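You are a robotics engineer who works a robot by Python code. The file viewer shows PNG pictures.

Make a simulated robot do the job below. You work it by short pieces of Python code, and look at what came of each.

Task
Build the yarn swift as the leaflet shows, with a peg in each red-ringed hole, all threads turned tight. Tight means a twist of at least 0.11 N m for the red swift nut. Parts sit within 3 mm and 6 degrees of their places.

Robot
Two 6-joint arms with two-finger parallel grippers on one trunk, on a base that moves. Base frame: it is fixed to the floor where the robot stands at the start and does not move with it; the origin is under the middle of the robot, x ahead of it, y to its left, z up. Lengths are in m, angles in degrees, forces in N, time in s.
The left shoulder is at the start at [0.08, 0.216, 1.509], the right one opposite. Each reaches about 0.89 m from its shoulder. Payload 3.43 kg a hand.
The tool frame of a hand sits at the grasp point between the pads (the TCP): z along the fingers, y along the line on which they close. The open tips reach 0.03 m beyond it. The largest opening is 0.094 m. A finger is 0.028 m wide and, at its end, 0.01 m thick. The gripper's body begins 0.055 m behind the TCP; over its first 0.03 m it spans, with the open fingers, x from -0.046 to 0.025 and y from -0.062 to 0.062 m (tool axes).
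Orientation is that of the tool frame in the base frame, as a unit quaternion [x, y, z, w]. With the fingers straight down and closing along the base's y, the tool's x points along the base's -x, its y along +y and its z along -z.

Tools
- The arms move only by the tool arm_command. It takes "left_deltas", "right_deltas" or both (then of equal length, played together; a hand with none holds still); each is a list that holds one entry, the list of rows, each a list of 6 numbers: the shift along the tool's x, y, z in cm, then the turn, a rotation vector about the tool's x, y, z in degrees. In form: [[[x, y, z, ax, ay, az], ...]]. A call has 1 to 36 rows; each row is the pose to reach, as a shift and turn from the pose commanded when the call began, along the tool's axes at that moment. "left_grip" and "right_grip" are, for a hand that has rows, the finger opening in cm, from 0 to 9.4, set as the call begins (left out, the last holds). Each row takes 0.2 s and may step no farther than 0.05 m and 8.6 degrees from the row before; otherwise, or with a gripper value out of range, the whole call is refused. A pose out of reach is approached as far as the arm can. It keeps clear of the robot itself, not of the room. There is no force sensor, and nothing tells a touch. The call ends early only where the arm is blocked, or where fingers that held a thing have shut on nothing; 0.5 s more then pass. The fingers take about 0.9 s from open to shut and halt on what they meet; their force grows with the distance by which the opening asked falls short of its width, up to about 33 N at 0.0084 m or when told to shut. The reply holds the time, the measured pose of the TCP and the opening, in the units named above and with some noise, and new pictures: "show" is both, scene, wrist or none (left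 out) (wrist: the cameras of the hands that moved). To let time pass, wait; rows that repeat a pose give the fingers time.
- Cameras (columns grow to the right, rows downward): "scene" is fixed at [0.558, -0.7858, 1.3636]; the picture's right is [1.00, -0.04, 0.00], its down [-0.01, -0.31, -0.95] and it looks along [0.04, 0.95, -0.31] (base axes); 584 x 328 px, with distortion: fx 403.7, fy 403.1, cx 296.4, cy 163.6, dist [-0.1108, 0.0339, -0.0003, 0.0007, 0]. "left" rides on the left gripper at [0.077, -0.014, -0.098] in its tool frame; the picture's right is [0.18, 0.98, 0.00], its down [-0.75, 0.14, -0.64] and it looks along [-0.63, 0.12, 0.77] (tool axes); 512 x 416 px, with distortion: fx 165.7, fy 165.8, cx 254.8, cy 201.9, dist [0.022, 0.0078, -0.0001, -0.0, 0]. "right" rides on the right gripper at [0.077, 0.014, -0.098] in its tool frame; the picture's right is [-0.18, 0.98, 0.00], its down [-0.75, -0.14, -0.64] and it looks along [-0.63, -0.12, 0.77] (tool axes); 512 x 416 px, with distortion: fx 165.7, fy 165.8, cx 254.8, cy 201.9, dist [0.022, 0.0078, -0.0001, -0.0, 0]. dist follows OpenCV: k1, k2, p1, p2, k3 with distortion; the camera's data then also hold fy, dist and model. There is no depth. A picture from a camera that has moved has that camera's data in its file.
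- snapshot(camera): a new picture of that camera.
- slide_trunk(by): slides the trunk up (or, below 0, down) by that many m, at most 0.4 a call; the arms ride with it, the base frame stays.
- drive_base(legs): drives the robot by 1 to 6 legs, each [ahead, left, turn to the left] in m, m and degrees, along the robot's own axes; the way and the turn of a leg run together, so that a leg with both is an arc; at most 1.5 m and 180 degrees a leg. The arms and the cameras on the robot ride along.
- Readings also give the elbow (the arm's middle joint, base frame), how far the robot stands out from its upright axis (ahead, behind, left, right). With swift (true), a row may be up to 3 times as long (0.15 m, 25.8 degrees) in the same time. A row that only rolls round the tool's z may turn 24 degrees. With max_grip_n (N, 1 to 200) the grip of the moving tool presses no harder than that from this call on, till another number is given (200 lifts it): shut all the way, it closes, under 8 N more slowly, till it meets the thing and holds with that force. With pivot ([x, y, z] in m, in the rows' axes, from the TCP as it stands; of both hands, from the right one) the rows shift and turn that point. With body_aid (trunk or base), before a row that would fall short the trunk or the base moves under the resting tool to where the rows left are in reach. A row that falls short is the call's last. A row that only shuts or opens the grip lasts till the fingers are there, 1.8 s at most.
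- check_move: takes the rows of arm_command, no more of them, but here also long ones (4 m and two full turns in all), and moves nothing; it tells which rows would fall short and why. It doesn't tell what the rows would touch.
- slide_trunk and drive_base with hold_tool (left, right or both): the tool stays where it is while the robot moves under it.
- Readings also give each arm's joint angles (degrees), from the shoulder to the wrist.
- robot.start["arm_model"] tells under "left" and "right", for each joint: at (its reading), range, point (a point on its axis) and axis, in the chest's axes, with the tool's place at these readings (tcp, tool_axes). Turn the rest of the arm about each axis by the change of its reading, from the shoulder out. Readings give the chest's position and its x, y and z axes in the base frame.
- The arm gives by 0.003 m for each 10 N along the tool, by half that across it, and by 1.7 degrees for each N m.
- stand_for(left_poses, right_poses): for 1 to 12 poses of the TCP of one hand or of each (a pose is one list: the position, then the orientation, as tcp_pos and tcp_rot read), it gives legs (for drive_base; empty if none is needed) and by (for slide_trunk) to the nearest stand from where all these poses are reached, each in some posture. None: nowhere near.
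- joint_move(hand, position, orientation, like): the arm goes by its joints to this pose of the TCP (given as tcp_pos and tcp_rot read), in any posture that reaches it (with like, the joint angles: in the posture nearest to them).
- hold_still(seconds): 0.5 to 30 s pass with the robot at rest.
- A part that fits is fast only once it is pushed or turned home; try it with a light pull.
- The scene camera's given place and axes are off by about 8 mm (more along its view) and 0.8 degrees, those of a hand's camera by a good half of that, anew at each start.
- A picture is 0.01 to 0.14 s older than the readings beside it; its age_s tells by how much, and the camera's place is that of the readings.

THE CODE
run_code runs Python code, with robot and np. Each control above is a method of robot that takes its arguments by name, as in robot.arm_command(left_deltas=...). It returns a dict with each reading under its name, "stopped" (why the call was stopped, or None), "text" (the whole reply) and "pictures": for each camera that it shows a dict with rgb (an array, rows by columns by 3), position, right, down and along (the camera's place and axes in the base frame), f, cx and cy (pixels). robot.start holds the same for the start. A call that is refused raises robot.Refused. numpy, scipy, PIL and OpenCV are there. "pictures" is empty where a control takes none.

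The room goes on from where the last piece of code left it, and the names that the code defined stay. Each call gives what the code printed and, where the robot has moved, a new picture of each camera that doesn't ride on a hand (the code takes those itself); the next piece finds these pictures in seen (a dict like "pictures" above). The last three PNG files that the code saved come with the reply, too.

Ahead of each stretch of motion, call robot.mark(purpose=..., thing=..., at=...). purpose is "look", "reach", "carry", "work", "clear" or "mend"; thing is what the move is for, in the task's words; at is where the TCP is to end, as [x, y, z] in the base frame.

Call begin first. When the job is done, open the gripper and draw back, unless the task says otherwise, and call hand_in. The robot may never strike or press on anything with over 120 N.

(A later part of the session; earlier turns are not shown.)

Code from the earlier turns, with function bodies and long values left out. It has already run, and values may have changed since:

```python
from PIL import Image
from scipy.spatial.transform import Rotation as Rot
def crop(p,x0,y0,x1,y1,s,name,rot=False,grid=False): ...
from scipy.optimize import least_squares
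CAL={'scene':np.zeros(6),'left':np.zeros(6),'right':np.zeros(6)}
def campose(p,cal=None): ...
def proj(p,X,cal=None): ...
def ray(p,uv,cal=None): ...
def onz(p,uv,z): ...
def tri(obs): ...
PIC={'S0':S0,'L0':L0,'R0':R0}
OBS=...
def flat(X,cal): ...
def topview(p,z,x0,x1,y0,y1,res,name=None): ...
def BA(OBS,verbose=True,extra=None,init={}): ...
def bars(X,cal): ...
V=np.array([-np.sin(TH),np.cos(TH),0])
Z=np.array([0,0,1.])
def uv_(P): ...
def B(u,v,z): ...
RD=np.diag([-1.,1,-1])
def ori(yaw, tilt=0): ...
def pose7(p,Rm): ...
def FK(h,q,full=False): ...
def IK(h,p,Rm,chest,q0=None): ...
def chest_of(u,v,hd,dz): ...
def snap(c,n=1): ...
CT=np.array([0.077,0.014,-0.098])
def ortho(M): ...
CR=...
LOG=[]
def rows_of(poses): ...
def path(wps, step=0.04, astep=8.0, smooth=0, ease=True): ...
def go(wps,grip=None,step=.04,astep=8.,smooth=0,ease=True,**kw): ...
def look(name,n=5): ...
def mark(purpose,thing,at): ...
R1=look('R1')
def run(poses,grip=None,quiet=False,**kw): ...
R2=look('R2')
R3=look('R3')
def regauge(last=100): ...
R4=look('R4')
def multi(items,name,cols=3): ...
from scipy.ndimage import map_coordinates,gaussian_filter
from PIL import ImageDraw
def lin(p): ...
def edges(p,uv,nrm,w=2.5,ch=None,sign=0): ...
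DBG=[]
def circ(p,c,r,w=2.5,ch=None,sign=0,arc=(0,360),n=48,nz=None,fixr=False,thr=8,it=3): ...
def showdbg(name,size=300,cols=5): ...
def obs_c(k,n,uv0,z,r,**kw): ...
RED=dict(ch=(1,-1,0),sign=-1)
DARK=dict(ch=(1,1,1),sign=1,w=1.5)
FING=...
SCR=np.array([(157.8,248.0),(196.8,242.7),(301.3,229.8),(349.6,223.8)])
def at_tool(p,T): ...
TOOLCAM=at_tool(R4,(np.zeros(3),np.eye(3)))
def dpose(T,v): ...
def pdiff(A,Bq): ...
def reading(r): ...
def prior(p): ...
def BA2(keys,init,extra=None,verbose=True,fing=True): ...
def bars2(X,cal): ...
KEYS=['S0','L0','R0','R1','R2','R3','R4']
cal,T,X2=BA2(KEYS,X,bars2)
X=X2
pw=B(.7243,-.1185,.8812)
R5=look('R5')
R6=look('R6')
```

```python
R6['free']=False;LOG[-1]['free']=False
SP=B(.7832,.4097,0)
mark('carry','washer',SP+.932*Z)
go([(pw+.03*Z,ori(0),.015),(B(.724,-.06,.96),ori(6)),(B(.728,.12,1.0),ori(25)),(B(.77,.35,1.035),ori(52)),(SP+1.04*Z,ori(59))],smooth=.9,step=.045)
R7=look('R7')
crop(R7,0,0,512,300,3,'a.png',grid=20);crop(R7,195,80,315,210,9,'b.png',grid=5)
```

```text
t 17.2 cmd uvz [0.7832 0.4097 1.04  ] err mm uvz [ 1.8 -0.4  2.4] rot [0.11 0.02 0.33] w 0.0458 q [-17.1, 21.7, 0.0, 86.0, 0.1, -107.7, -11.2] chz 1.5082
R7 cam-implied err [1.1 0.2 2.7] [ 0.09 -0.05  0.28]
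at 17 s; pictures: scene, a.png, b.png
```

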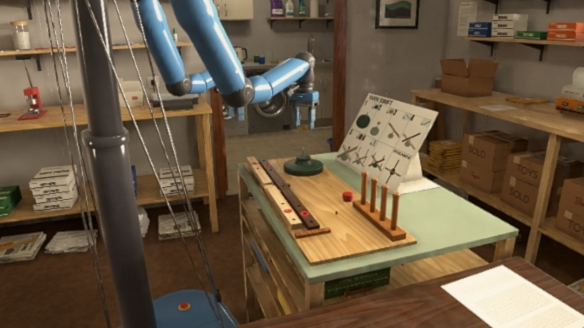

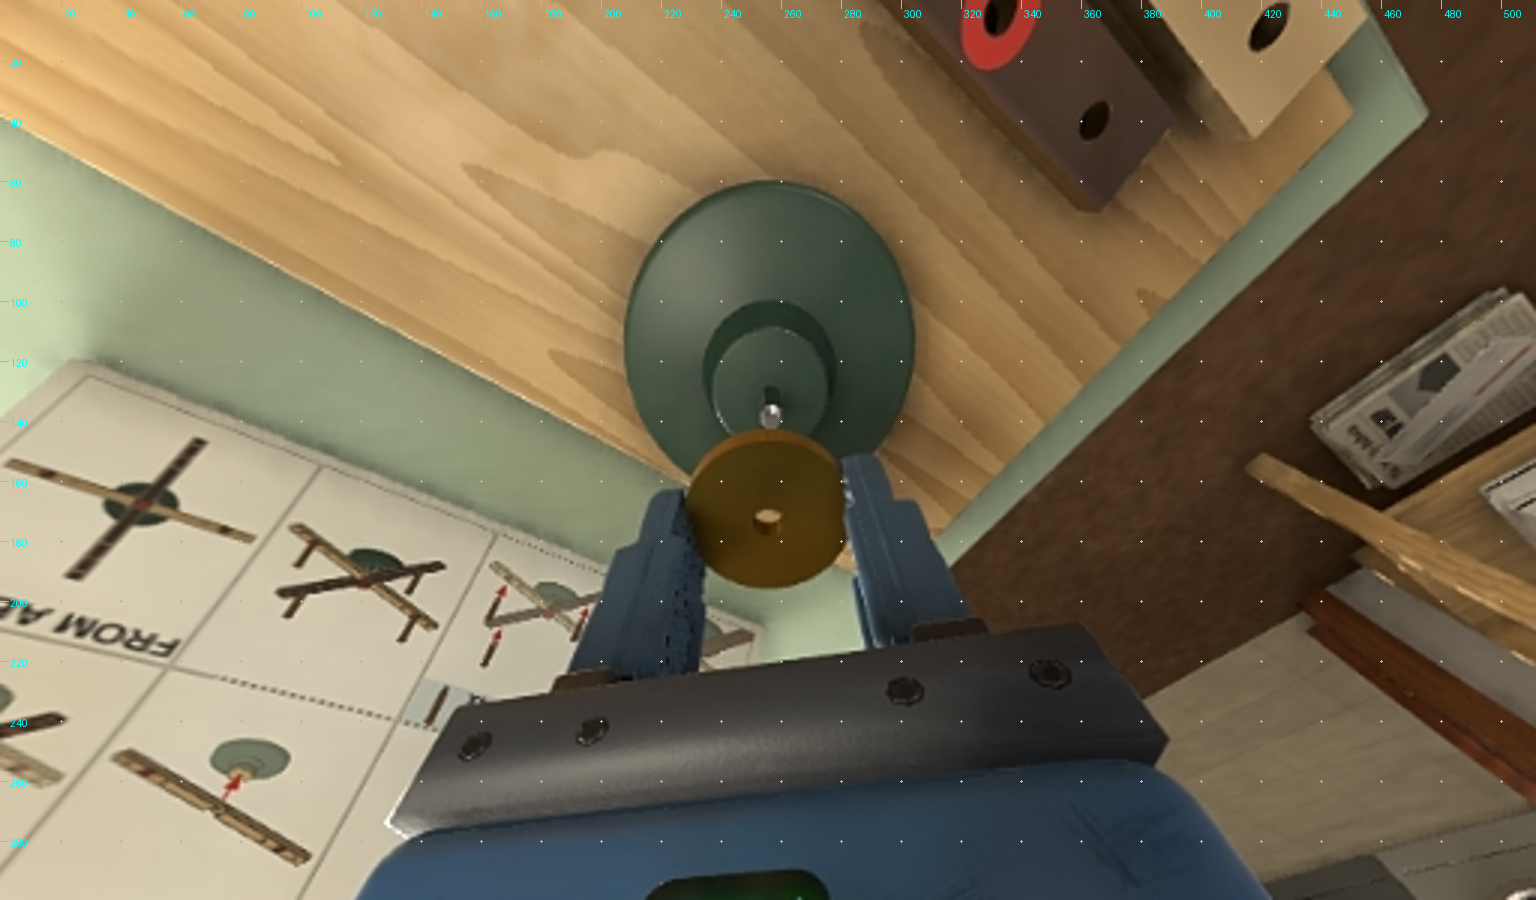

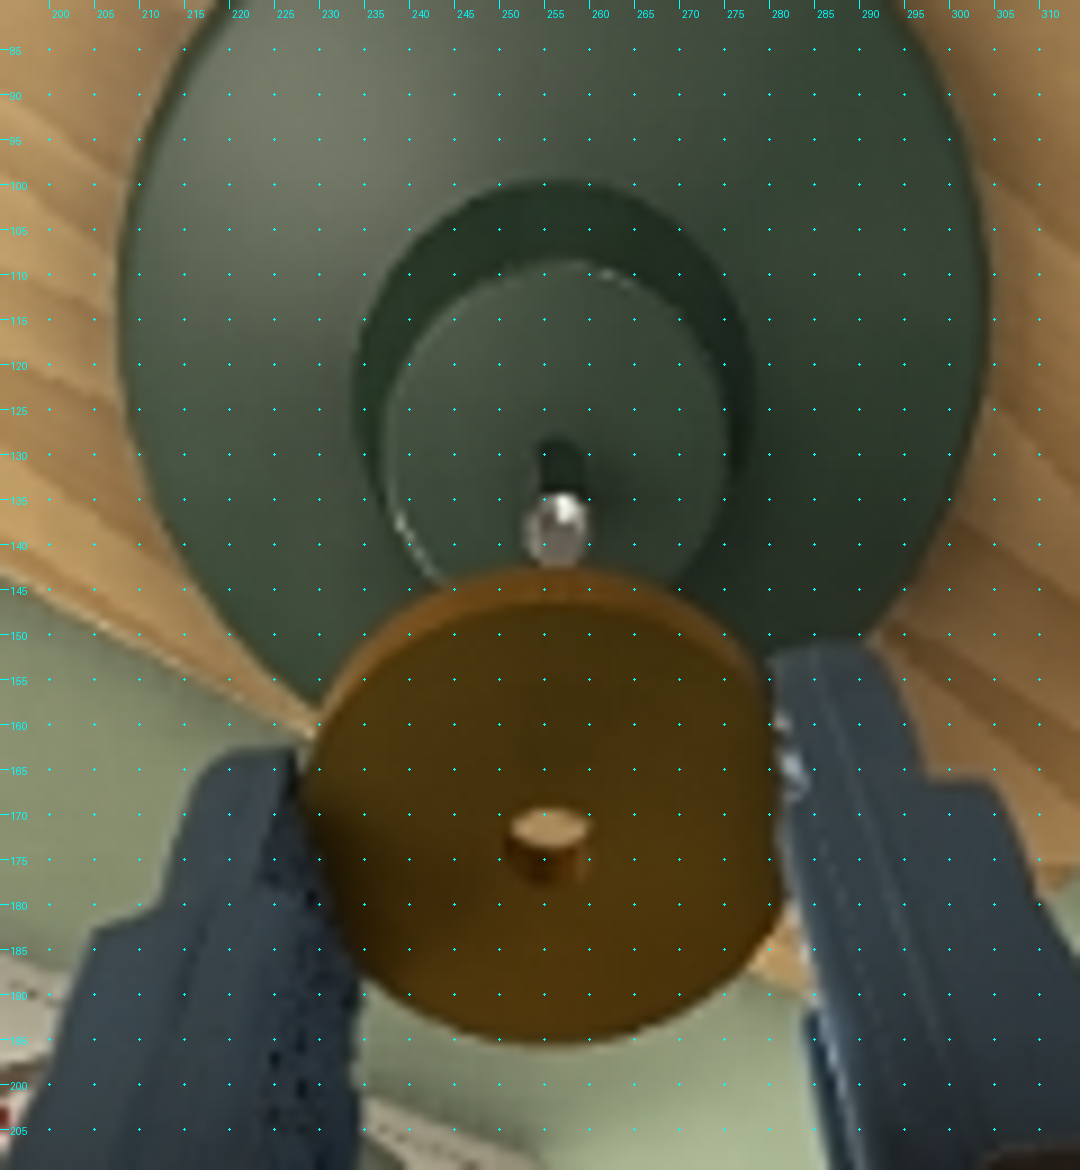

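```python
obs_c('R7','Dp3',(364.5,39.7),.884,.0048,**DARK);obs_c('R7','Lp3',(422.5,8.7),.886,.0048,**DARK);obs_c('R7','Dp2',(332.5,5),.8826,.012,**RED)
obs_c('R7','H2',(256.6,131),.9,.027,thr=3,arc=(110,335))
obs_c('R7','HB',(256.6,126),.872,.033,thr=3,arc=(125,320))
obs_c('R1','HB',proj(R1,SP+.872*Z),.872,.033,thr=3,arc=(40,230))
obs_c('R2','HB',proj(R2,SP+.872*Z),.872,.033,thr=1.5,arc=(170,340))
obs_c('R7','BB',proj(R7,SP+.85*Z),.85,.072,arc=(170,275),ch=(1,0,0),sign=1)
obs_c('R1','BT',proj(R1,SP+.868*Z),.868,.072,arc=(-140,50),ch=(1,0,0),sign=1)
obs_c('R2','BT',proj(R2,SP+.868*Z),.868,.072,arc=(0,170),ch=(1,0,0),sign=1)
obs_c('R7','BT',proj(R7,SP+.868*Z),.868,.072,arc=[(-65,-5),(95,150)],ch=(1,0,0),sign=1)
showdbg('a.png',380,4)
multi([(R7,37,157,57,177,20),(R7,440,27,460,47,20),(R7,246,124,266,144,20),(R1,188,112,208,132,20)],'b.png',4)
```

```text
R7 Dp3 [364.31  39.94] [0.645 0.467 0.884] d 9.74 0.1 48
R7 Lp3 [422.47   8.55] [0.6054 0.4964 0.886 ] d 9.91 0.1 40
R7 Dp2 [333.22   2.97] [0.6446 0.4171 0.8826] d 25.28 0.08 25
R7 H2 [256.21 130.86] [0.7836 0.4109 0.9   ] d 54.8 0.2 48
R7 HB [256.08 125.81] [0.7845 0.4116 0.872 ] d 69.42 0.1 48
R1 HB [204.39 116.79] [0.7844 0.4093 0.872 ] d 68.71 0.05 48
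R2 HB [356.95 132.45] [0.7854 0.4129 0.872 ] d 69.42 0.1 47
R7 BB [256.04 123.83] [0.7872 0.4133 0.85  ] d 159.04 0.03 48
R1 BT [205.27 115.46] [0.783  0.4104 0.868 ] d 148.95 0.09 48
R2 BT [354.79 130.49] [0.7836 0.4113 0.868 ] d 148.62 0.07 48
R7 BT [255.97 124.  ] [0.7833 0.4107 0.868 ] d 149.48 0.09 48
at 17 s; pictures: a.png, b.png
```

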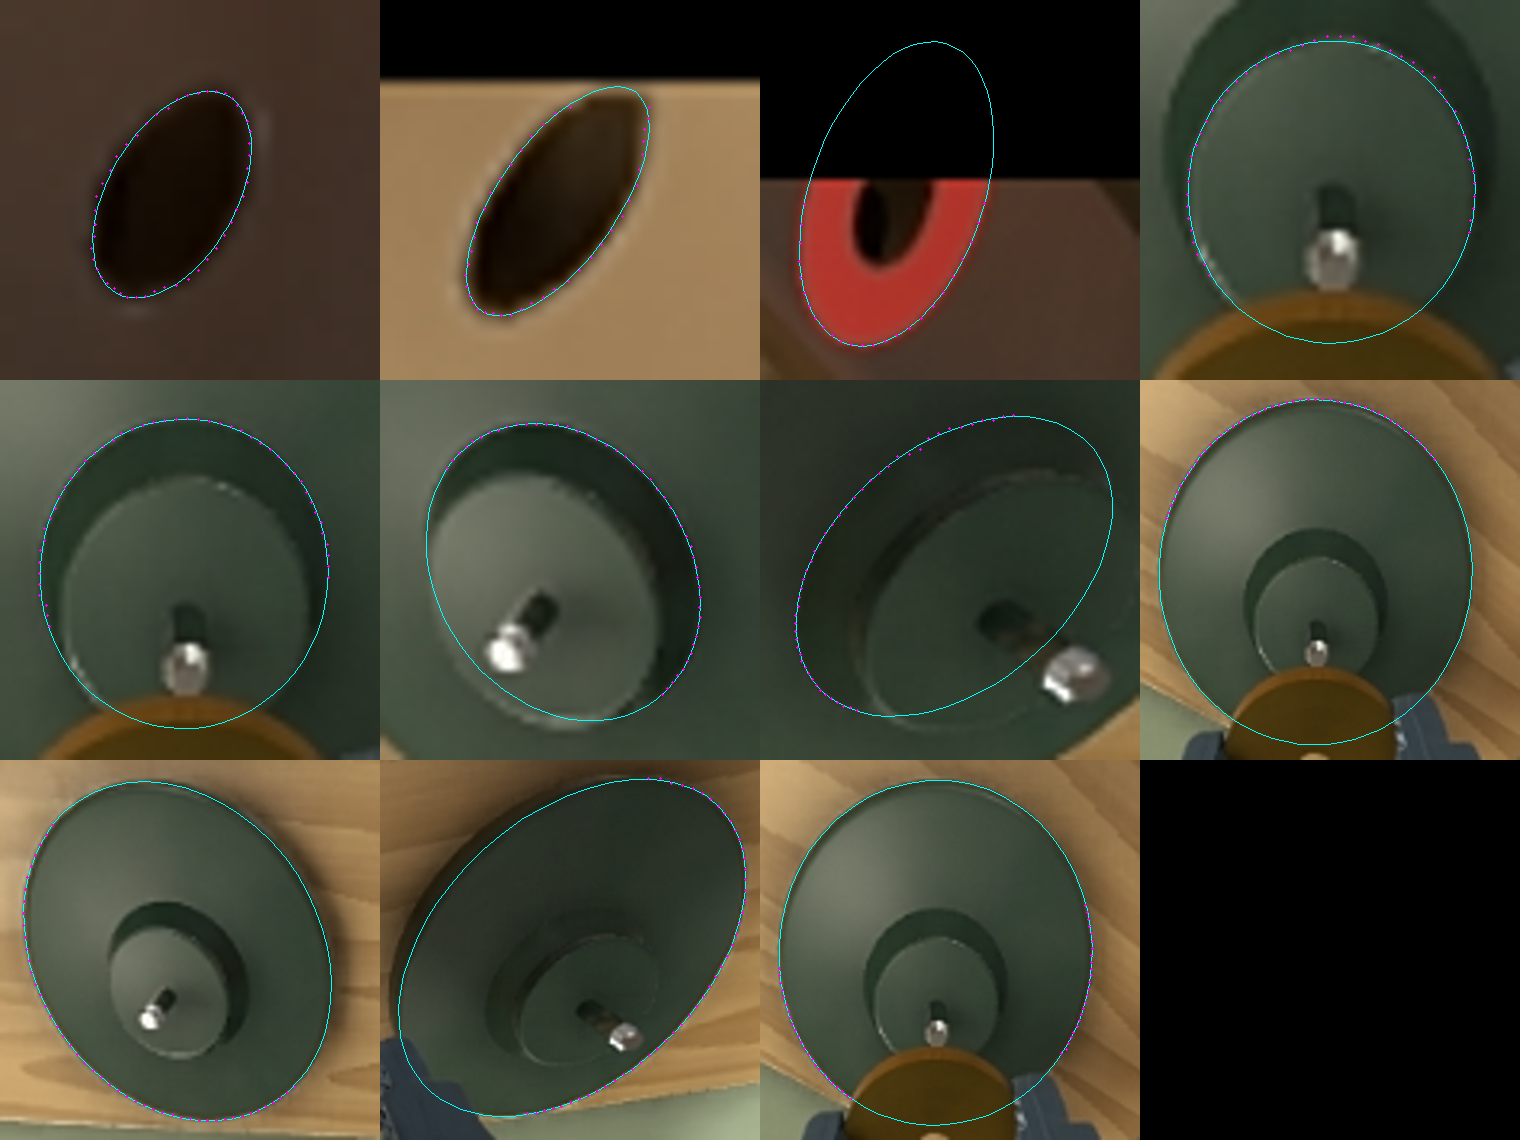

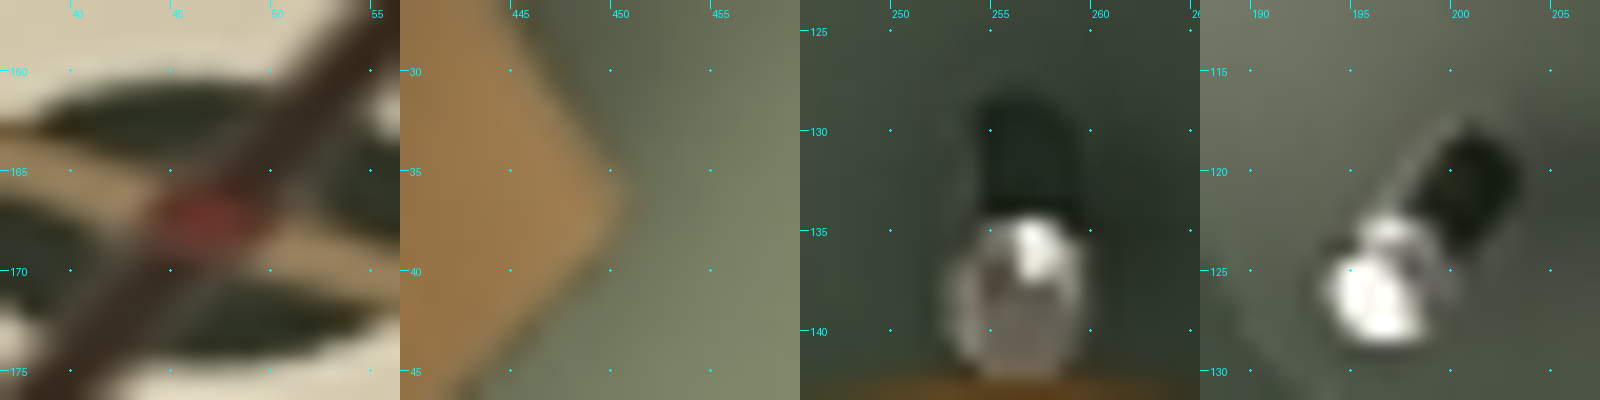

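```python
for k in ['R1','R2','R7']: OBS[k].pop('HB',None)
OBS['R7'].pop('BB');OBS['R7'].update(f1=(46.8,167.4),T=(256.2,139.7))
def ex3(X,cal):
    return np.r_[bars2(X,cal),(X['BT']-X['T'])[:2]/.0002,(X['H2']-X['T'])[:2]/.0002]
KEYS+=['R5','R7']
cal,T,X2=BA2(KEYS,X,ex3,verbose=['BT','H2','T','W','Dp2','Dp3','Lp3','f1','bc1','N','Dc'])
CAL.update(cal);X=X2;TP=dict(T)
p6=at_tool(R6,TP['R5'])
print('washer in tool',TP['R5'][1].T@(X['W']-TP['R5'][0]))
zt=(TP['R5'][1].T@(X['W']-TP['R5'][0]))[2]
def inhand(p): return at_tool(p,(np.zeros(3),np.eye(3)))
for p in (R6,R7):
    print(circ(inhand(p),(0,0,zt),.0245,arc=[(-70,30),(110,210)],w=1.5))
    print(circ(inhand(p),(0,0,zt+.008),.0245,arc=[(-60,25)],w=1.5))
showdbg('a.png',380,4)
```

```text
scene [  3.2199  10.3068 -12.4187] [-0.5449 -0.7234  0.4363] sd [2.2994 2.5727 2.8041] [0.11   0.1034 0.1496]
left [-0.0253  1.3497 -2.5395] [0.2454 0.3144 0.3725] sd [0.8851 1.4019 0.7452] [0.2837 0.1213 0.1025]
right [-0.2845  4.9598 -3.5213] [-0.3886 -0.2415  0.3527] sd [0.2342 0.5635 0.6158] [0.1399 0.0719 0.0576]
fing [ 0.0137  0.0001  0.0301  0.0229 -0.0616  0.0217  0.0394] [ 0.1 -0.1  0.5 -0.2 -0.2  0.1 -0.1  0.  -0.4  0.2 -0.   0.2  0.2 -0.1 -0.  -0.1  0.  -0.1 -0.   0.1 -0.  -0.1  0.   0.1]
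R1 vs cmd [-0.2  0.9  0.4] [0.3  0.14 0.  ]
R2 vs cmd [ 0.1  0.6 -0.7] [-0.09 -0.09  0.  ]
R3 vs cmd [ 0.5 -0.4  0.4] [-0.04  0.09  0.  ]
R4 vs cmd [-0.5 -0.4 -0.1] [ 0.01 -0.05 -0.05]
R5 vs cmd [ 1.2 -0.3  0.6] [-0.04 -0.04 -0.02]
R7 vs cmd [ 1.2 -0.3  1.5] [ 0.06 -0.03  0.24]
R0 vs cmd [1.5 0.7 0.4] [ 0.02 -0.03  0.02]
BT [0.7827 0.4097 0.8696] sd [0.6 0.5 1.1] {'R1': (0.0, 0.2), 'R2': (-0.1, -0.1), 'R7': (-0.0, 0.1)}
Dc [0.6452 0.2162 0.8765] sd [0.5 0.4 0.9] {'S0': (0.1, -0.1), 'L0': (-0.0, 0.4), 'R0': (-0.0, -0.1), 'R2': (0.1, -0.1)}
Dp2 [0.6451 0.4159 0.8829] sd [0.6 0.5 1.1] {'S0': (0.0, 0.3), 'L0': (0.1, 0.1), 'R7': (-0.4, 0.0)}
Dp3 [0.6453 0.4658 0.8844] sd [0.6 0.6 1.1] {'L0': (0.2, -0.1), 'R7': (-0.0, -0.1)}
H2 [0.7828 0.4098 0.9007] sd [0.6 0.5 1. ] {'S0': (0.3, -0.0), 'R1': (0.0, -0.5), 'R2': (-0.0, 0.6), 'R7': (-0.0, -0.2)}
Lp3 [0.6058 0.4955 0.8859] sd [0.7 0.7 1.2] {'L0': (-0.1, -0.0), 'R7': (0.1, 0.0)}
N [0.8126 0.095  0.8739] sd [0.7 0.5 1. ] {'S0': (-0.2, 0.1), 'R0': (0.0, 0.4), 'R2': (0.0, -0.1)}
T [0.7828 0.4097 0.9357] sd [0.6 0.5 0.9] {'S0': (-0.1, -0.1), 'R1': (-0.1, 0.2), 'R2': (0.0, -0.3), 'R7': (0.1, 0.0)}
W [ 0.724  -0.1186  0.8578] sd [0.6 0.4 0.9] {'S0': (-0.0, 0.2), 'L0': (0.2, -0.1), 'R0': (0.2, 0.1), 'R2': (-0.1, -0.1), 'R3': (0.0, 0.0), 'R4': (0.1, 0.1), 'R5': (-0.1, 0.0)}
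bc1 [ 0.5845 -0.1888  0.8495] sd [0.6 0.6 0.9] {'S0': (0.1, -0.1), 'R0': (0.0, -0.1), 'R3': (-0.1, 0.1), 'R4': (0.0, -0.1)}
f1 [1.0078 0.1571 0.8983] sd [1.  0.6 1. ] {'S0': (-0.1, 0.2), 'R0': (0.0, 0.1), 'R1': (-0.0, 0.0), 'R7': (0.0, 0.0)}
washer in tool [ 0.0015 -0.0002  0.024 ]
(array([255.6307, 173.9204]), array([ 0.0008, -0.0002,  0.024 ]), np.float64(0.024778676897480163), 0.10750994792520069, 43)
(array([255.5637, 169.318 ]), array([ 0.0009, -0.0002,  0.032 ]), np.float64(0.02464141834921998), 0.1831080667835549, 47)
(array([255.7978, 173.8129]), array([ 0.0009, -0.    ,  0.024 ]), np.float64(0.024698374333391754), 0.08443216932884703, 48)
(array([255.5752, 169.1721]), array([ 0.001 , -0.0002,  0.032 ]), np.float64(0.024626265175288733), 0.06315674417323369, 44)
at 17 s; pictures: a.png
```

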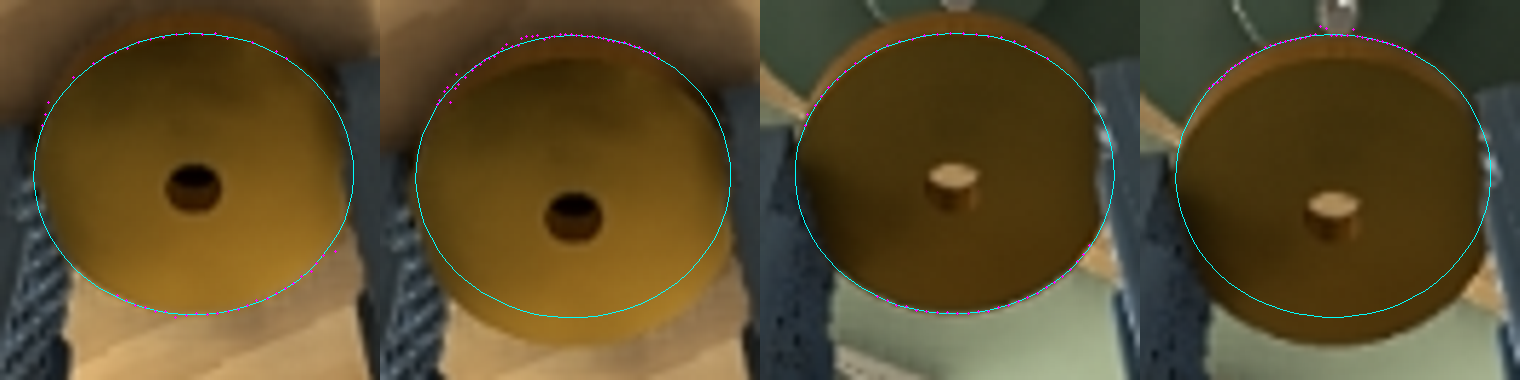

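```python
SP=X['T']*[1,1,0]
def locate(k,sig=.25,names=None):
    p=PIC[k];T0,sg=prior(p);o={n:v for n,v in OBS[k].items() if n in X and (names is None or n in names)};sg=sg*np.r_[1.5,1.5,1.5,1,1,1]
    f=lambda v:np.r_[v/sg,((proj(at_tool(p,dpose(T0,v)),[X[n] for n in o])-np.array(list(o.values())))/sig).ravel()]
    s=least_squares(f,np.zeros(6),x_scale=.001,loss='soft_l1',f_scale=2);TP[k]=dpose(T0,s.x);d=pdiff(TP[k],p['cmd'])
    print(k,'tcp',uv_(TP[k][0]),'vs cmd',(uv_(d[:3])*1e3).round(1),uv_(np.degrees(d[3:])).round(2),dict(zip(o,(s.fun[6:]*sig).reshape(-1,2).round(1).tolist())))
    return at_tool(p,TP[k])
def obs_x(k,n,r,**kw):
    p=at_tool(PIC[k],prior(PIC[k])[0]);o=circ(p,X[n],r,**kw);OBS.setdefault(k,{})[n]=tuple(o[0]);print(k,n,o[0].round(2),uv_(o[1]),'d',round(o[2]*2000,2),round(o[3],2),o[4]);return o
go([(B(.7828,.4104,.985),ori(59)),(B(.7828,.4104,.972),ori(59),.008)],step=.03)
R8=look('R8')
obs_x('R8','BT',.0742,arc=[(-70,-30),(115,155)],ch=(1,0,0),sign=1,fixr=False);obs_x('R8','Dp3',.0048,**DARK)
p=locate('R8');print('hole-spindle mm',uv_(TP['R8'][0]+TP['R8'][1]@[.0009,-.0001,.032]-X['T'])*1e3)
showdbg('b.png',380);crop(R8,0,0,512,300,3,'a.png',grid=20)
```

```text
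t 18.7 cmd uvz [0.7828 0.4104 0.972 ] err mm uvz [ 2.3 -1.5  0.5] rot [0.11 0.02 0.23] w 0.0458 q [-17.1, 20.6, 0.0, 75.3, 0.1, -95.9, -11.1] chz 1.5082
R8 cam-implied err [ 0.4 -0.2  0.7] [0.14 0.04 0.17]
R8 BT [256.44 141.28] [0.7827 0.4107 0.8696] d 147.61 0.1 48
R8 Dp3 [408.15  32.66] [0.6454 0.467  0.8844] d 9.85 0.09 48
R8 tcp [0.7836 0.4088 0.9724] vs cmd [ 0.8 -1.6  0.4] [0.07 0.01 0.16] {'BT': [-0.0, 0.1], 'Dp3': [-0.0, -0.1]}
hole-spindle mm [ 0.133  -1.5228  4.6413]
at 19 s; pictures: scene, b.png, a.png
```

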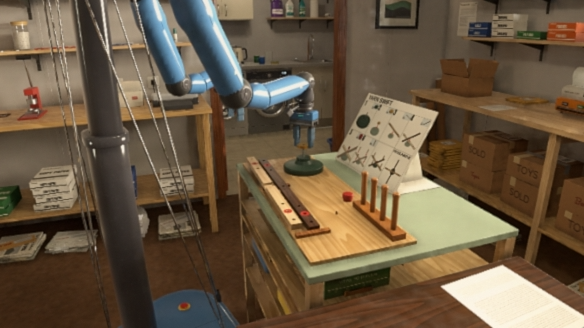

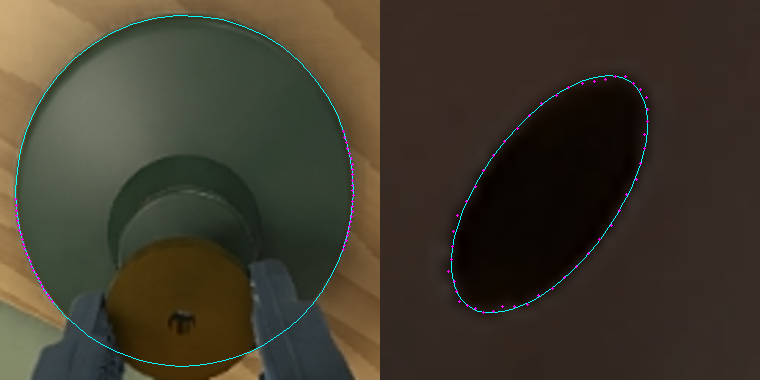

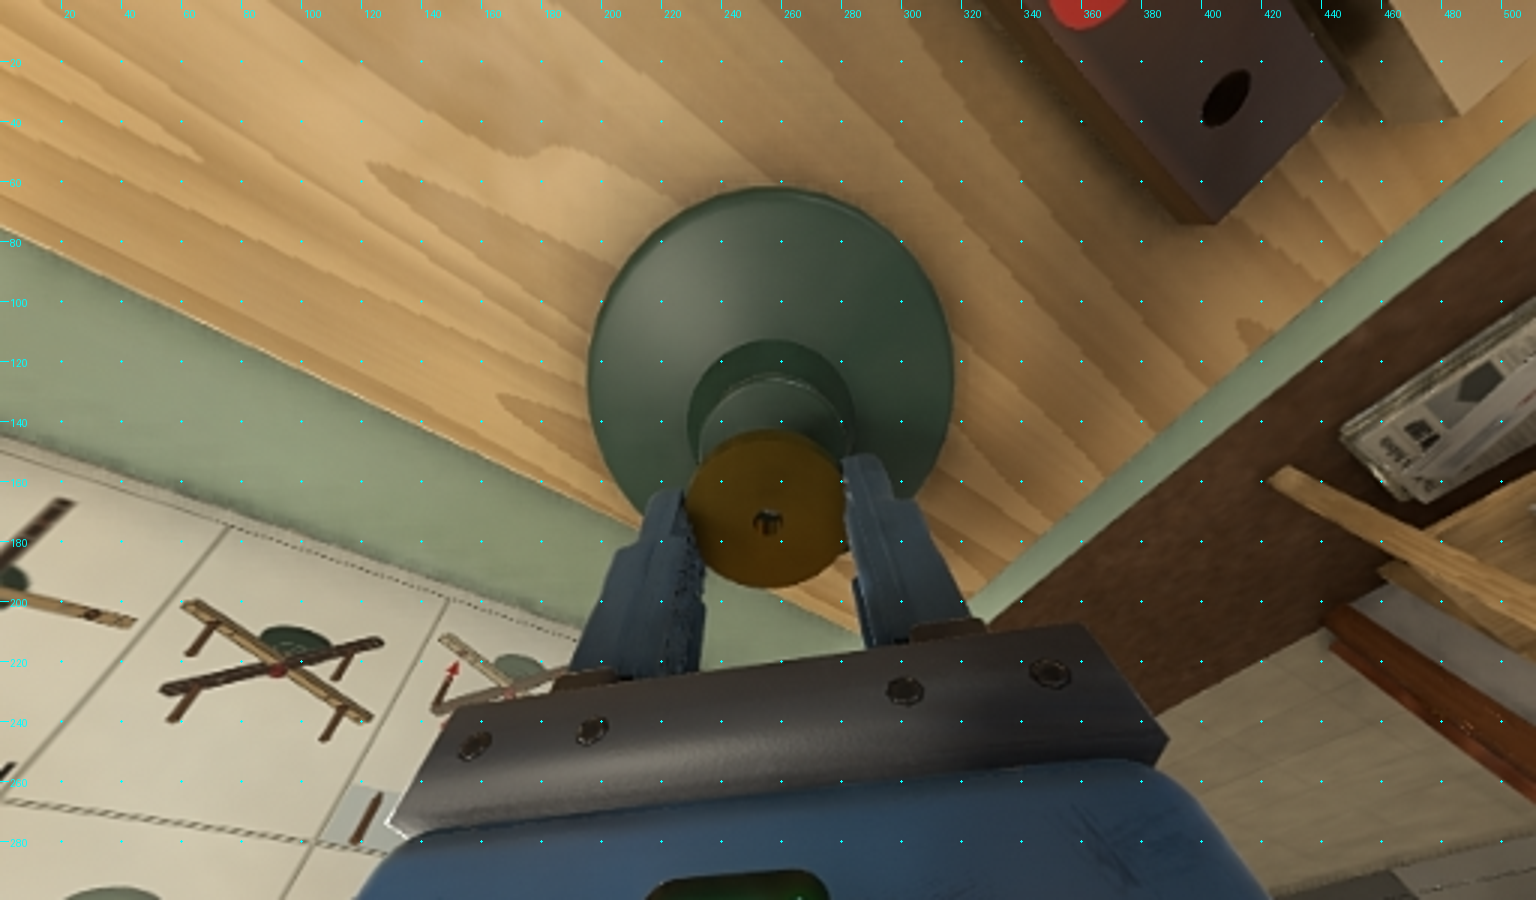

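```python
q=B(.7828,.4118,0)
run([(q+z*Z,ori(59)) for z in (.970,.968,.9655,.963,.961)])
R9=look('R9');R9['free']=False;LOG[-1]['free']=False
obs_x('R9','BT',.0742,arc=[(-70,-30),(115,155)],ch=(1,0,0),sign=1,fixr=False);obs_x('R9','Dp3',.0048,**DARK);DBG.clear()
p=locate('R9');print('hole-spindle mm',uv_(TP['R9'][0]+TP['R9'][1]@[.0009,-.0001,.032]-X['T'])*1e3)
multi([(R8,215,130,295,210,10),(R9,215,130,295,210,10)],'a.png',2)
```

```text
t 20.0 cmd uvz [0.7828 0.4118 0.961 ] err mm uvz [0.5 0.4 0.3] rot [0.11 0.02 0.23] w 0.0458 q [-17.4, 20.8, 0.0, 73.1, 0.1, -94.0, -10.9] chz 1.5082
R9 cam-implied err [0.1 0.8 1.3] [0.02 0.09 0.23]
R9 BT [254.77 143.88] [0.7825 0.411  0.8696] d 147.32 0.09 48
R9 Dp3 [415.56  29.3 ] [0.6454 0.4668 0.8844] d 9.83 0.1 48
R9 tcp [0.7832 0.4112 0.9622] vs cmd [ 0.4 -0.6  1.2] [0.06 0.06 0.23] {'BT': [-0.1, -0.0], 'Dp3': [0.0, 0.0]}
hole-spindle mm [-0.2599  0.8249 -5.5699]
at 20 s; pictures: scene, a.png
```

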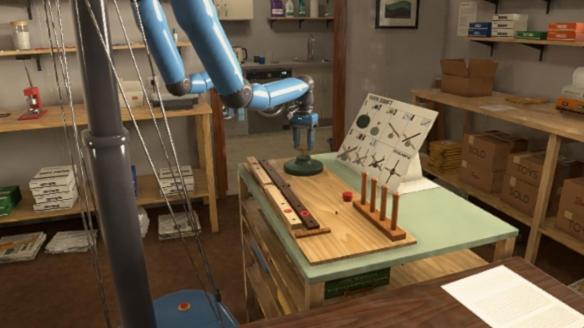

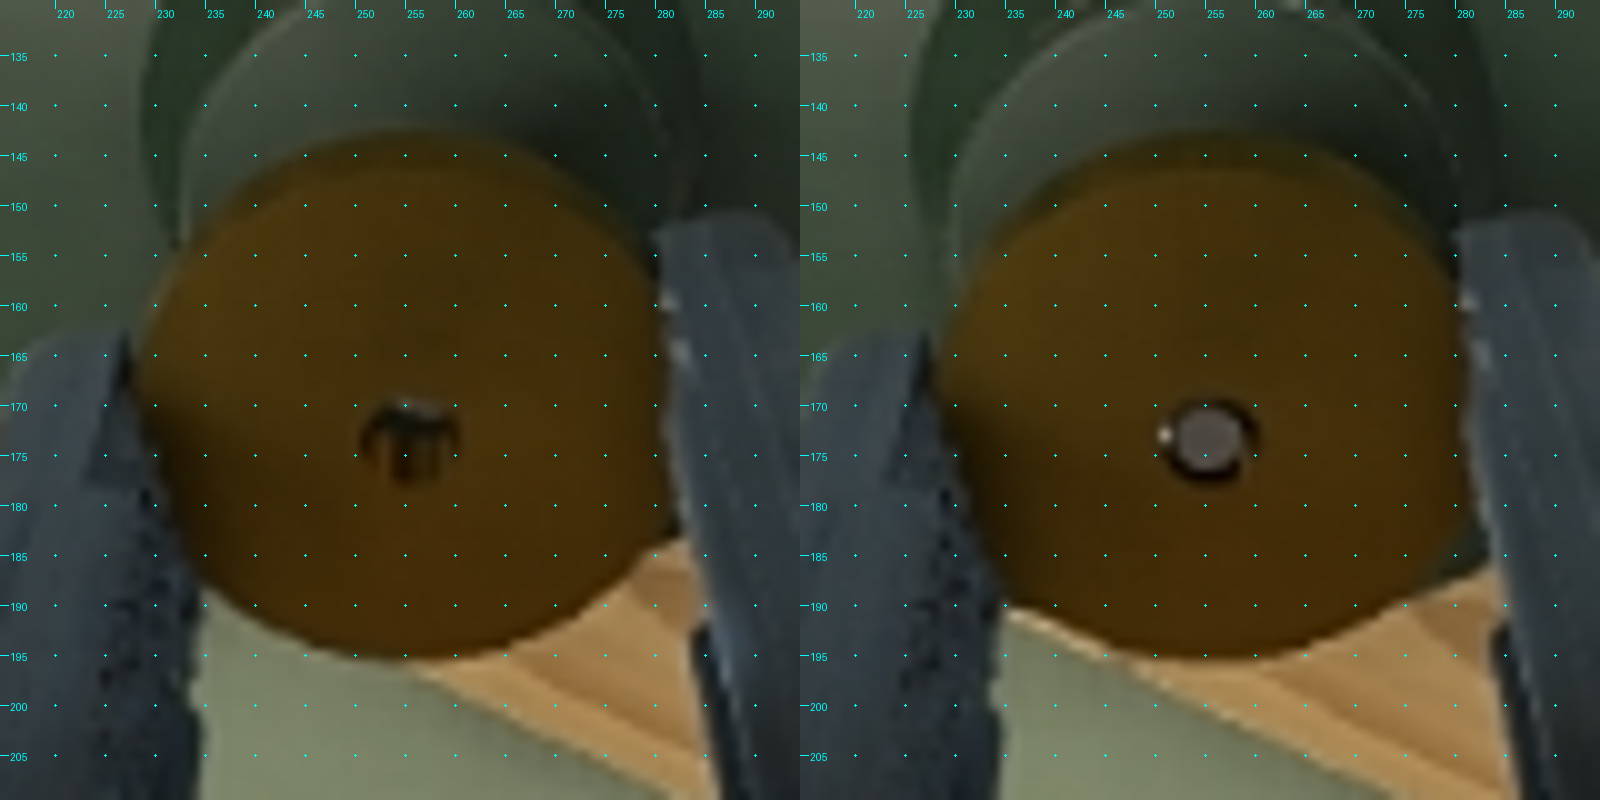

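```python
q=B(.7828,.4113,0)
run([(q+z*Z,ori(59)) for z in (.955,.947,.940,.935,.932,.930)])
R10=look('R10');R10['free']=False;LOG[-1]['free']=False
obs_x('R10','BT',.0738,arc=[(-80,-40),(125,165)],ch=(1,0,0),sign=1,fixr=False);obs_x('R10','Dp3',.0048,**DARK);DBG.clear()
p=locate('R10');print('hole-spindle mm',uv_(TP['R10'][0]+TP['R10'][1]@[.0009,-.0001,.032]-X['H2'])*1e3)
print(circ(inhand(R10),(0,0,zt),.0245,arc=[(-70,30),(110,210)],w=1.5,thr=3));DBG.clear()
multi([(R10,215,130,295,210,10),(R10,155,50,355,250,4)],'a.png',2)
```

```text
t 21.5 cmd uvz [0.7828 0.4113 0.93  ] err mm uvz [0.3 0.1 3.8] rot [-0.02  0.11  0.23] w 0.0458 q [-17.3, 21.4, 0.0, 67.0, 0.1, -88.5, -11.0] chz 1.5086
R10 cam-implied err [0.7 0.1 4.3] [-0.04 -0.06  0.2 ]
R10 BT [255.37 154.37] [0.783  0.4107 0.8696] d 147.57 0.1 48
R10 Dp3 [451.95  22.14] [0.6456 0.4667 0.8844] d 9.92 0.2 48
R10 tcp [0.7831 0.4105 0.9341] vs cmd [ 0.3 -0.8  4.1] [-0.04  0.03  0.21] {'BT': [-0.1, -0.0], 'Dp3': [0.0, 0.0]}
hole-spindle mm [-0.3242 -0.016   1.3391]
(array([255.8115, 173.8325]), array([ 0.0008, -0.    ,  0.024 ]), np.float64(0.024724411300619423), 0.09184889333957595, 44)
at 22 s; pictures: scene, a.png
```

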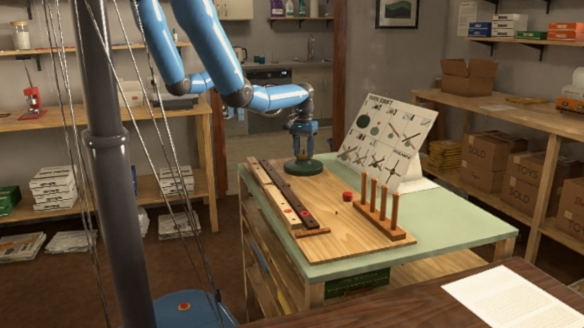

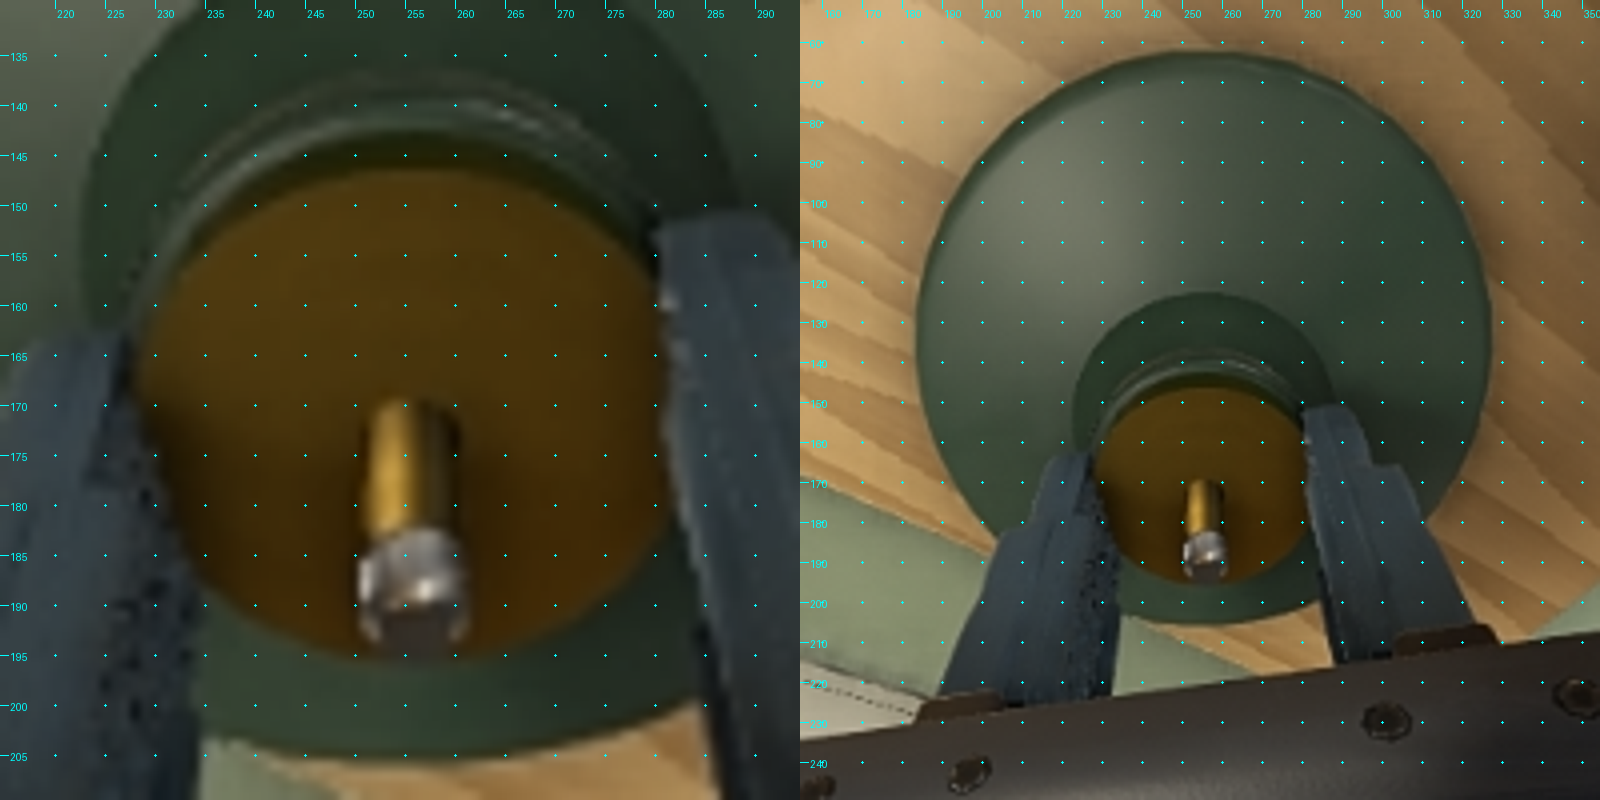

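```python
p=at_tool(R10,TP['R10']);o,d=ray(p,(255.7,192.3));t=((SP-o)[:2]@d[:2])/(d[:2]@d[:2]);print('tip',uv_(o+t*d))
mark('clear','washer',q+.99*Z)
run([(q+.933*Z,ori(59))]*3,grip=6.0)
LOG[-1]['free']=False
Lc=(X['Lm2']+X['Lp2'])/2;Ld=X['Lp2']-X['Lm2'];Ld/=np.linalg.norm(Ld);print(uv_(Lc),uv_(Ld))
OL=ori(np.degrees(np.arctan2(Ld[1],Ld[0])),np.degrees(np.arcsin(Ld[2])))
go([(q+.985*Z,ori(59),.03),(B(.74,.375,.99),ori(72))],smooth=.7,ease=False)
R11=look('R11')
mark('reach','light bar',Lc+.015*Z)
go([(B(.615,.262,.96),ori(102,1.5)),(B(.597,Lc@V-.0012,.921),OL,.025)],smooth=1,grip=4.0)
R12=look('R12')
crop(R11,0,0,512,300,3,'a.png',grid=20);crop(R12,0,0,512,300,3,'b.png',grid=20)
```

```text
tip [0.7828 0.4098 0.9369]
t 22.5 cmd uvz [0.7828 0.4113 0.933 ] err mm uvz [ 0.8 -0.7  1.2] rot [0.   0.   0.23] w 0.0598 q [-17.3, 21.1, 0.0, 67.6, 0.0, -88.7, -11.0] chz 1.5089
[0.6057 0.2459 0.8775] [0.0001 0.9994 0.0335]
t 23.9 cmd uvz [0.74  0.375 0.99 ] err mm uvz [-2.   0.1  0.8] rot [-0.07 -0.15  0.18] w 0.0598 q [-16.4, 11.2, 0.0, 92.0, -0.2, -103.1, -24.9] chz 1.5089
R11 cam-implied err [-0.9 -1.3  2. ] [-0.13 -0.3   0.17]
t 26.0 cmd uvz [0.597  0.2447 0.921 ] err mm uvz [ 0.5 -0.5  0.2] rot [-0.11  0.06  0.09] w 0.0385 q [-4.9, -18.6, 0.0, 110.4, 1.8, -91.2, -71.3] chz 1.5089
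R12 cam-implied err [-1.3 -0.6  0.4] [0.1  0.04 0.29]
at 26 s; pictures: scene, a.png, b.png
```

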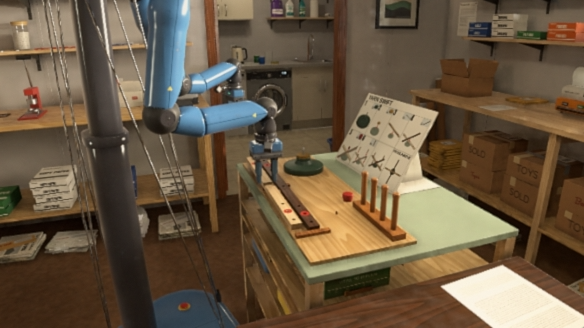

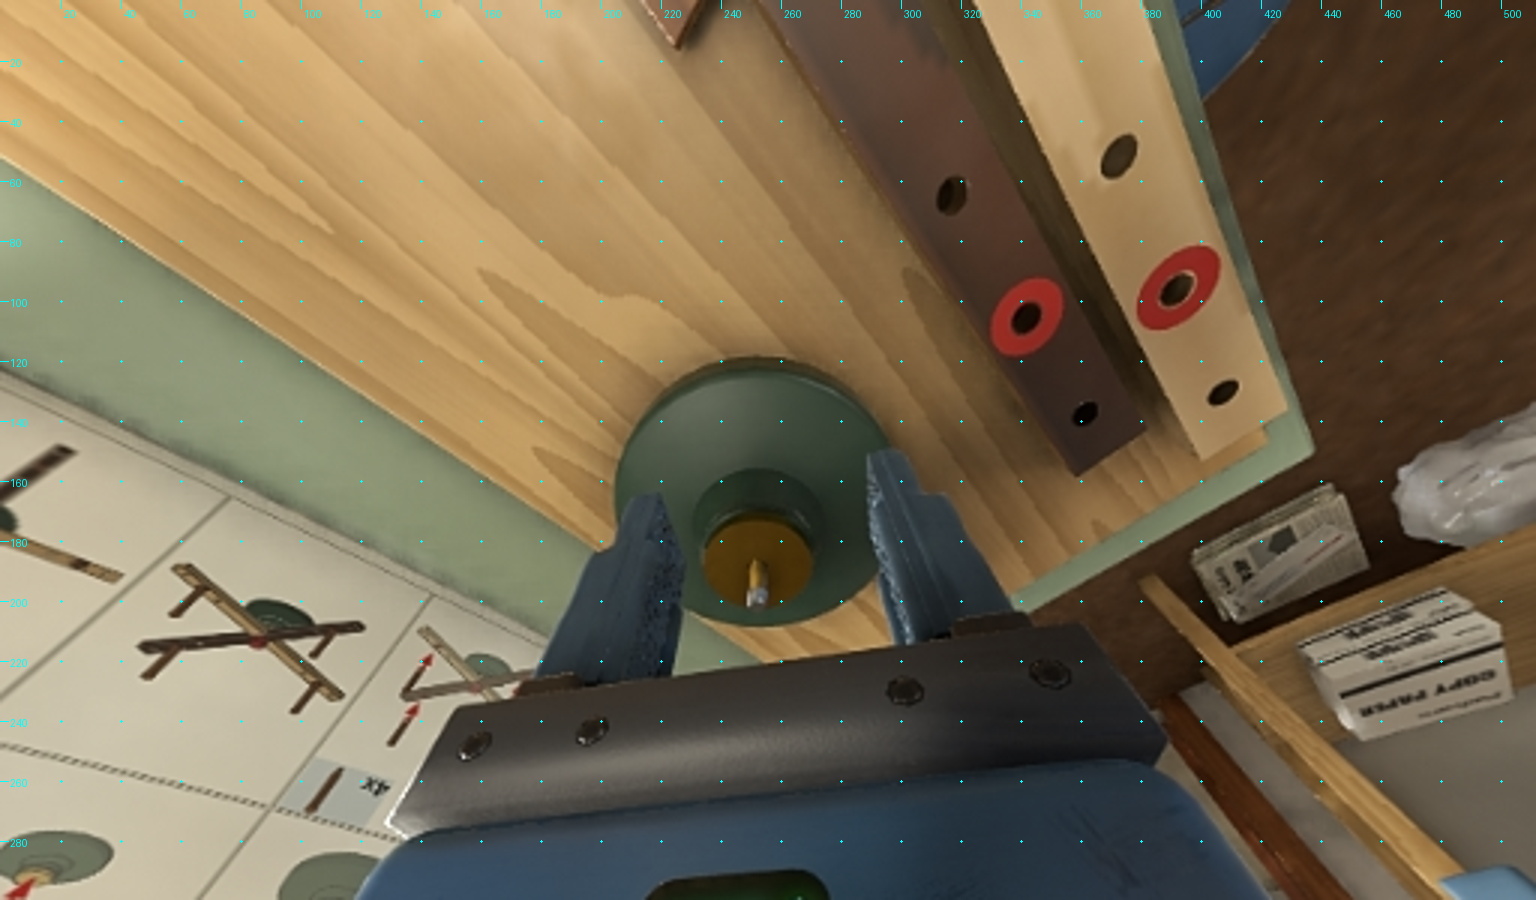

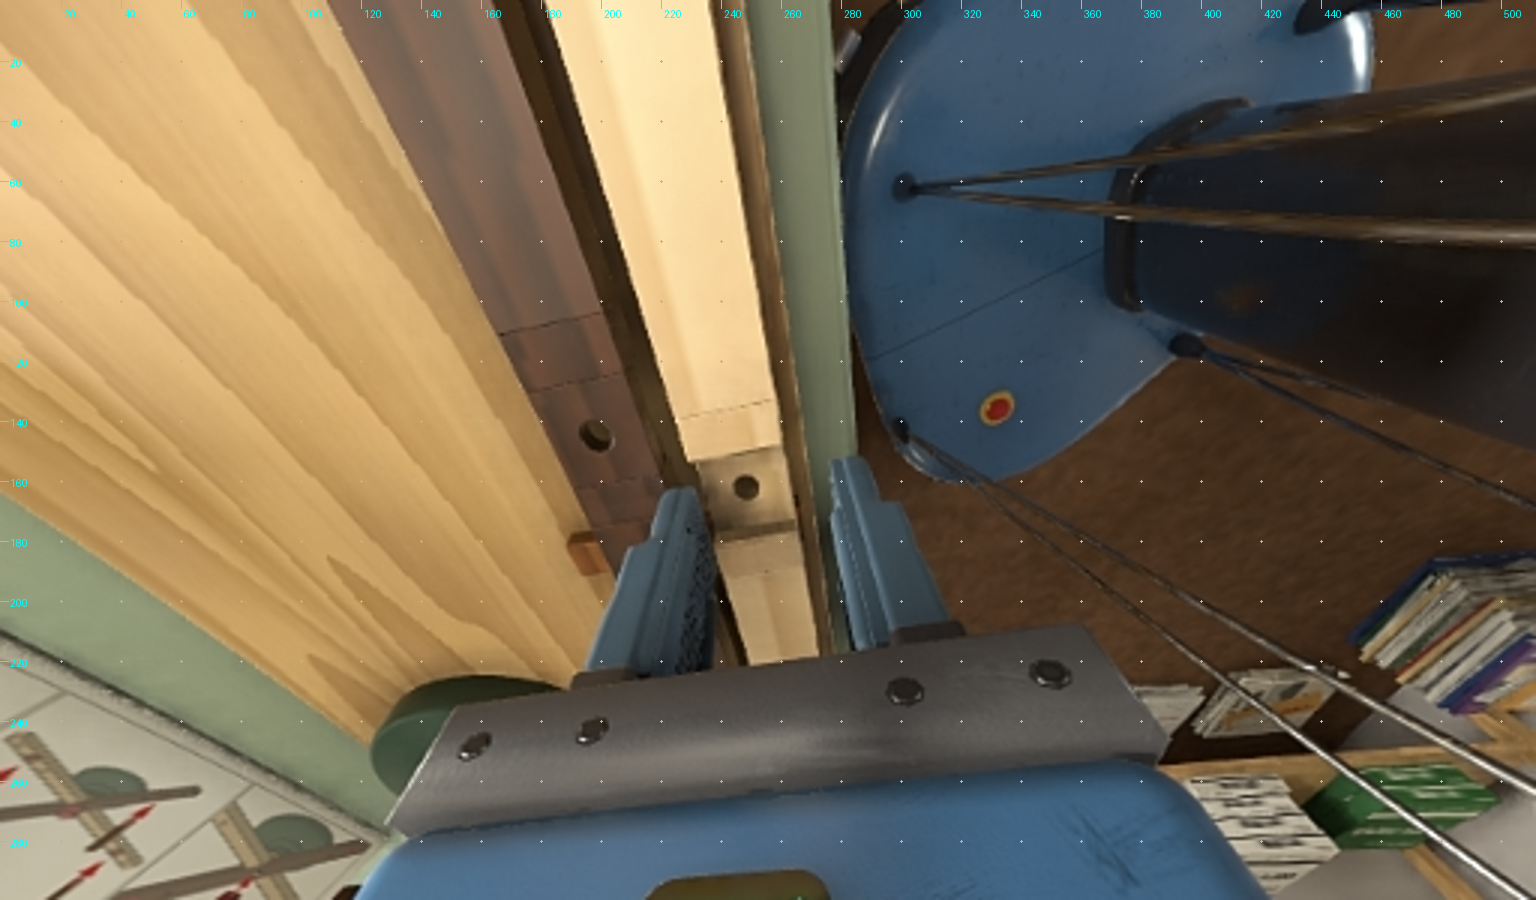

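```python
X['Lc']=Lc-.009*Z;X['T']=SP+.9369*Z;X['W2']=SP+.91*Z
for n in ['Dp1','Dp3','Lp1','Lp3']: obs_x('R11',n,.0048,**DARK)
for n in ['Dp2','Lp2']: obs_x('R11',n,.0123,**RED)
obs_x('R11','W2',.0247,ch=(1,0,-1),sign=-1,w=1.5,arc=(-50,150),thr=3)
obs_x('R12','Dc',.0048,w=1.5);obs_x('R12','Lc',.0046,**DARK)
p=locate('R11');print(uv_(onz(p,OBS['R11']['W2'],.91)))
p=locate('R12')
showdbg('b.png',300)
def overlay(p,segs,x0,y0,x1,y1,s,name):
    crop(p,x0,y0,x1,y1,s,'/tmp/_t.bmp',grid=10);im=Image.open('/tmp/_t.bmp').copy();d=ImageDraw.Draw(im)
    for sg in segs:
        sg=np.array(sg);pts=np.concatenate([np.linspace(a,b,12) for a,b in zip(sg[:-1],sg[1:])])
        d.line([tuple(x) for x in (proj(p,pts)-[x0,y0]+.5)*s],fill=(0,255,0))
    im.save(name)
def barsegs(c,d,l0=-.1,l1=.1):
    n=np.cross(d,Z);n/=np.linalg.norm(n)
    return [[c+l0*d+s*.015*n,c+l1*d+s*.015*n] for s in(-1,1)]+[[c+a*d-.015*n,c+a*d+.015*n] for a in(-.0155,.0155)]
Dd=X['Dp2']-X['Dm2'];Dd/=np.linalg.norm(Dd)
overlay(p,barsegs(Lc,Ld)+barsegs(X['Dc'],Dd),160,100,310,215,10,'a.png')
print('Lc in tool',TP['R12'][1].T@(Lc-TP['R12'][0]))
```

```text
R11 Dp1 [316.84  64.98] [0.6463 0.3677 0.8813] d 9.65 0.11 48
R11 Dp3 [361.3  137.67] [0.6464 0.4667 0.8844] d 9.63 0.09 48
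R11 Lp1 [372.49  51.96] [0.6069 0.3971 0.8825] d 9.8 0.09 48
R11 Lp3 [407.21 130.51] [0.6069 0.4961 0.8859] d 9.7 0.08 48
R11 Dp2 [341.65 105.76] [0.6462 0.4173 0.8829] d 24.77 0.1 48
R11 Lp2 [391.87  96.23] [0.6067 0.4468 0.8842] d 24.54 0.11 48
R11 W2 [252.09 188.68] [0.783  0.4103 0.91  ] d 49.38 0.1 48
R12 Dc [198.   144.81] [0.6443 0.2174 0.8765] d 9.38 0.15 48
R12 Lc [248.35 162.12] [0.6047 0.2471 0.8685] d 9.12 0.1 48
R11 tcp [0.7383 0.373  0.9917] vs cmd [-1.7 -2.   1.7] [-0.08 -0.15  0.13] {'Dp1': [-0.0, -0.3], 'Dp3': [0.0, 0.1], 'Lp1': [-0.0, -0.1], 'Lp3': [0.0, 0.2], 'Dp2': [-0.0, -0.1], 'Lp2': [-0.2, 0.1], 'W2': [0.2, 0.4]}
[0.7826 0.4091 0.91  ]
R12 tcp [0.5977 0.2433 0.921 ] vs cmd [ 0.7 -1.4 -0. ] [-0.01  0.03  0.12] {'Dc': [-0.0, -0.1], 'Lc': [-0.1, 0.0]}
Lc in tool [-0.0011 -0.008   0.0435]
at 26 s; pictures: b.png, a.png
```

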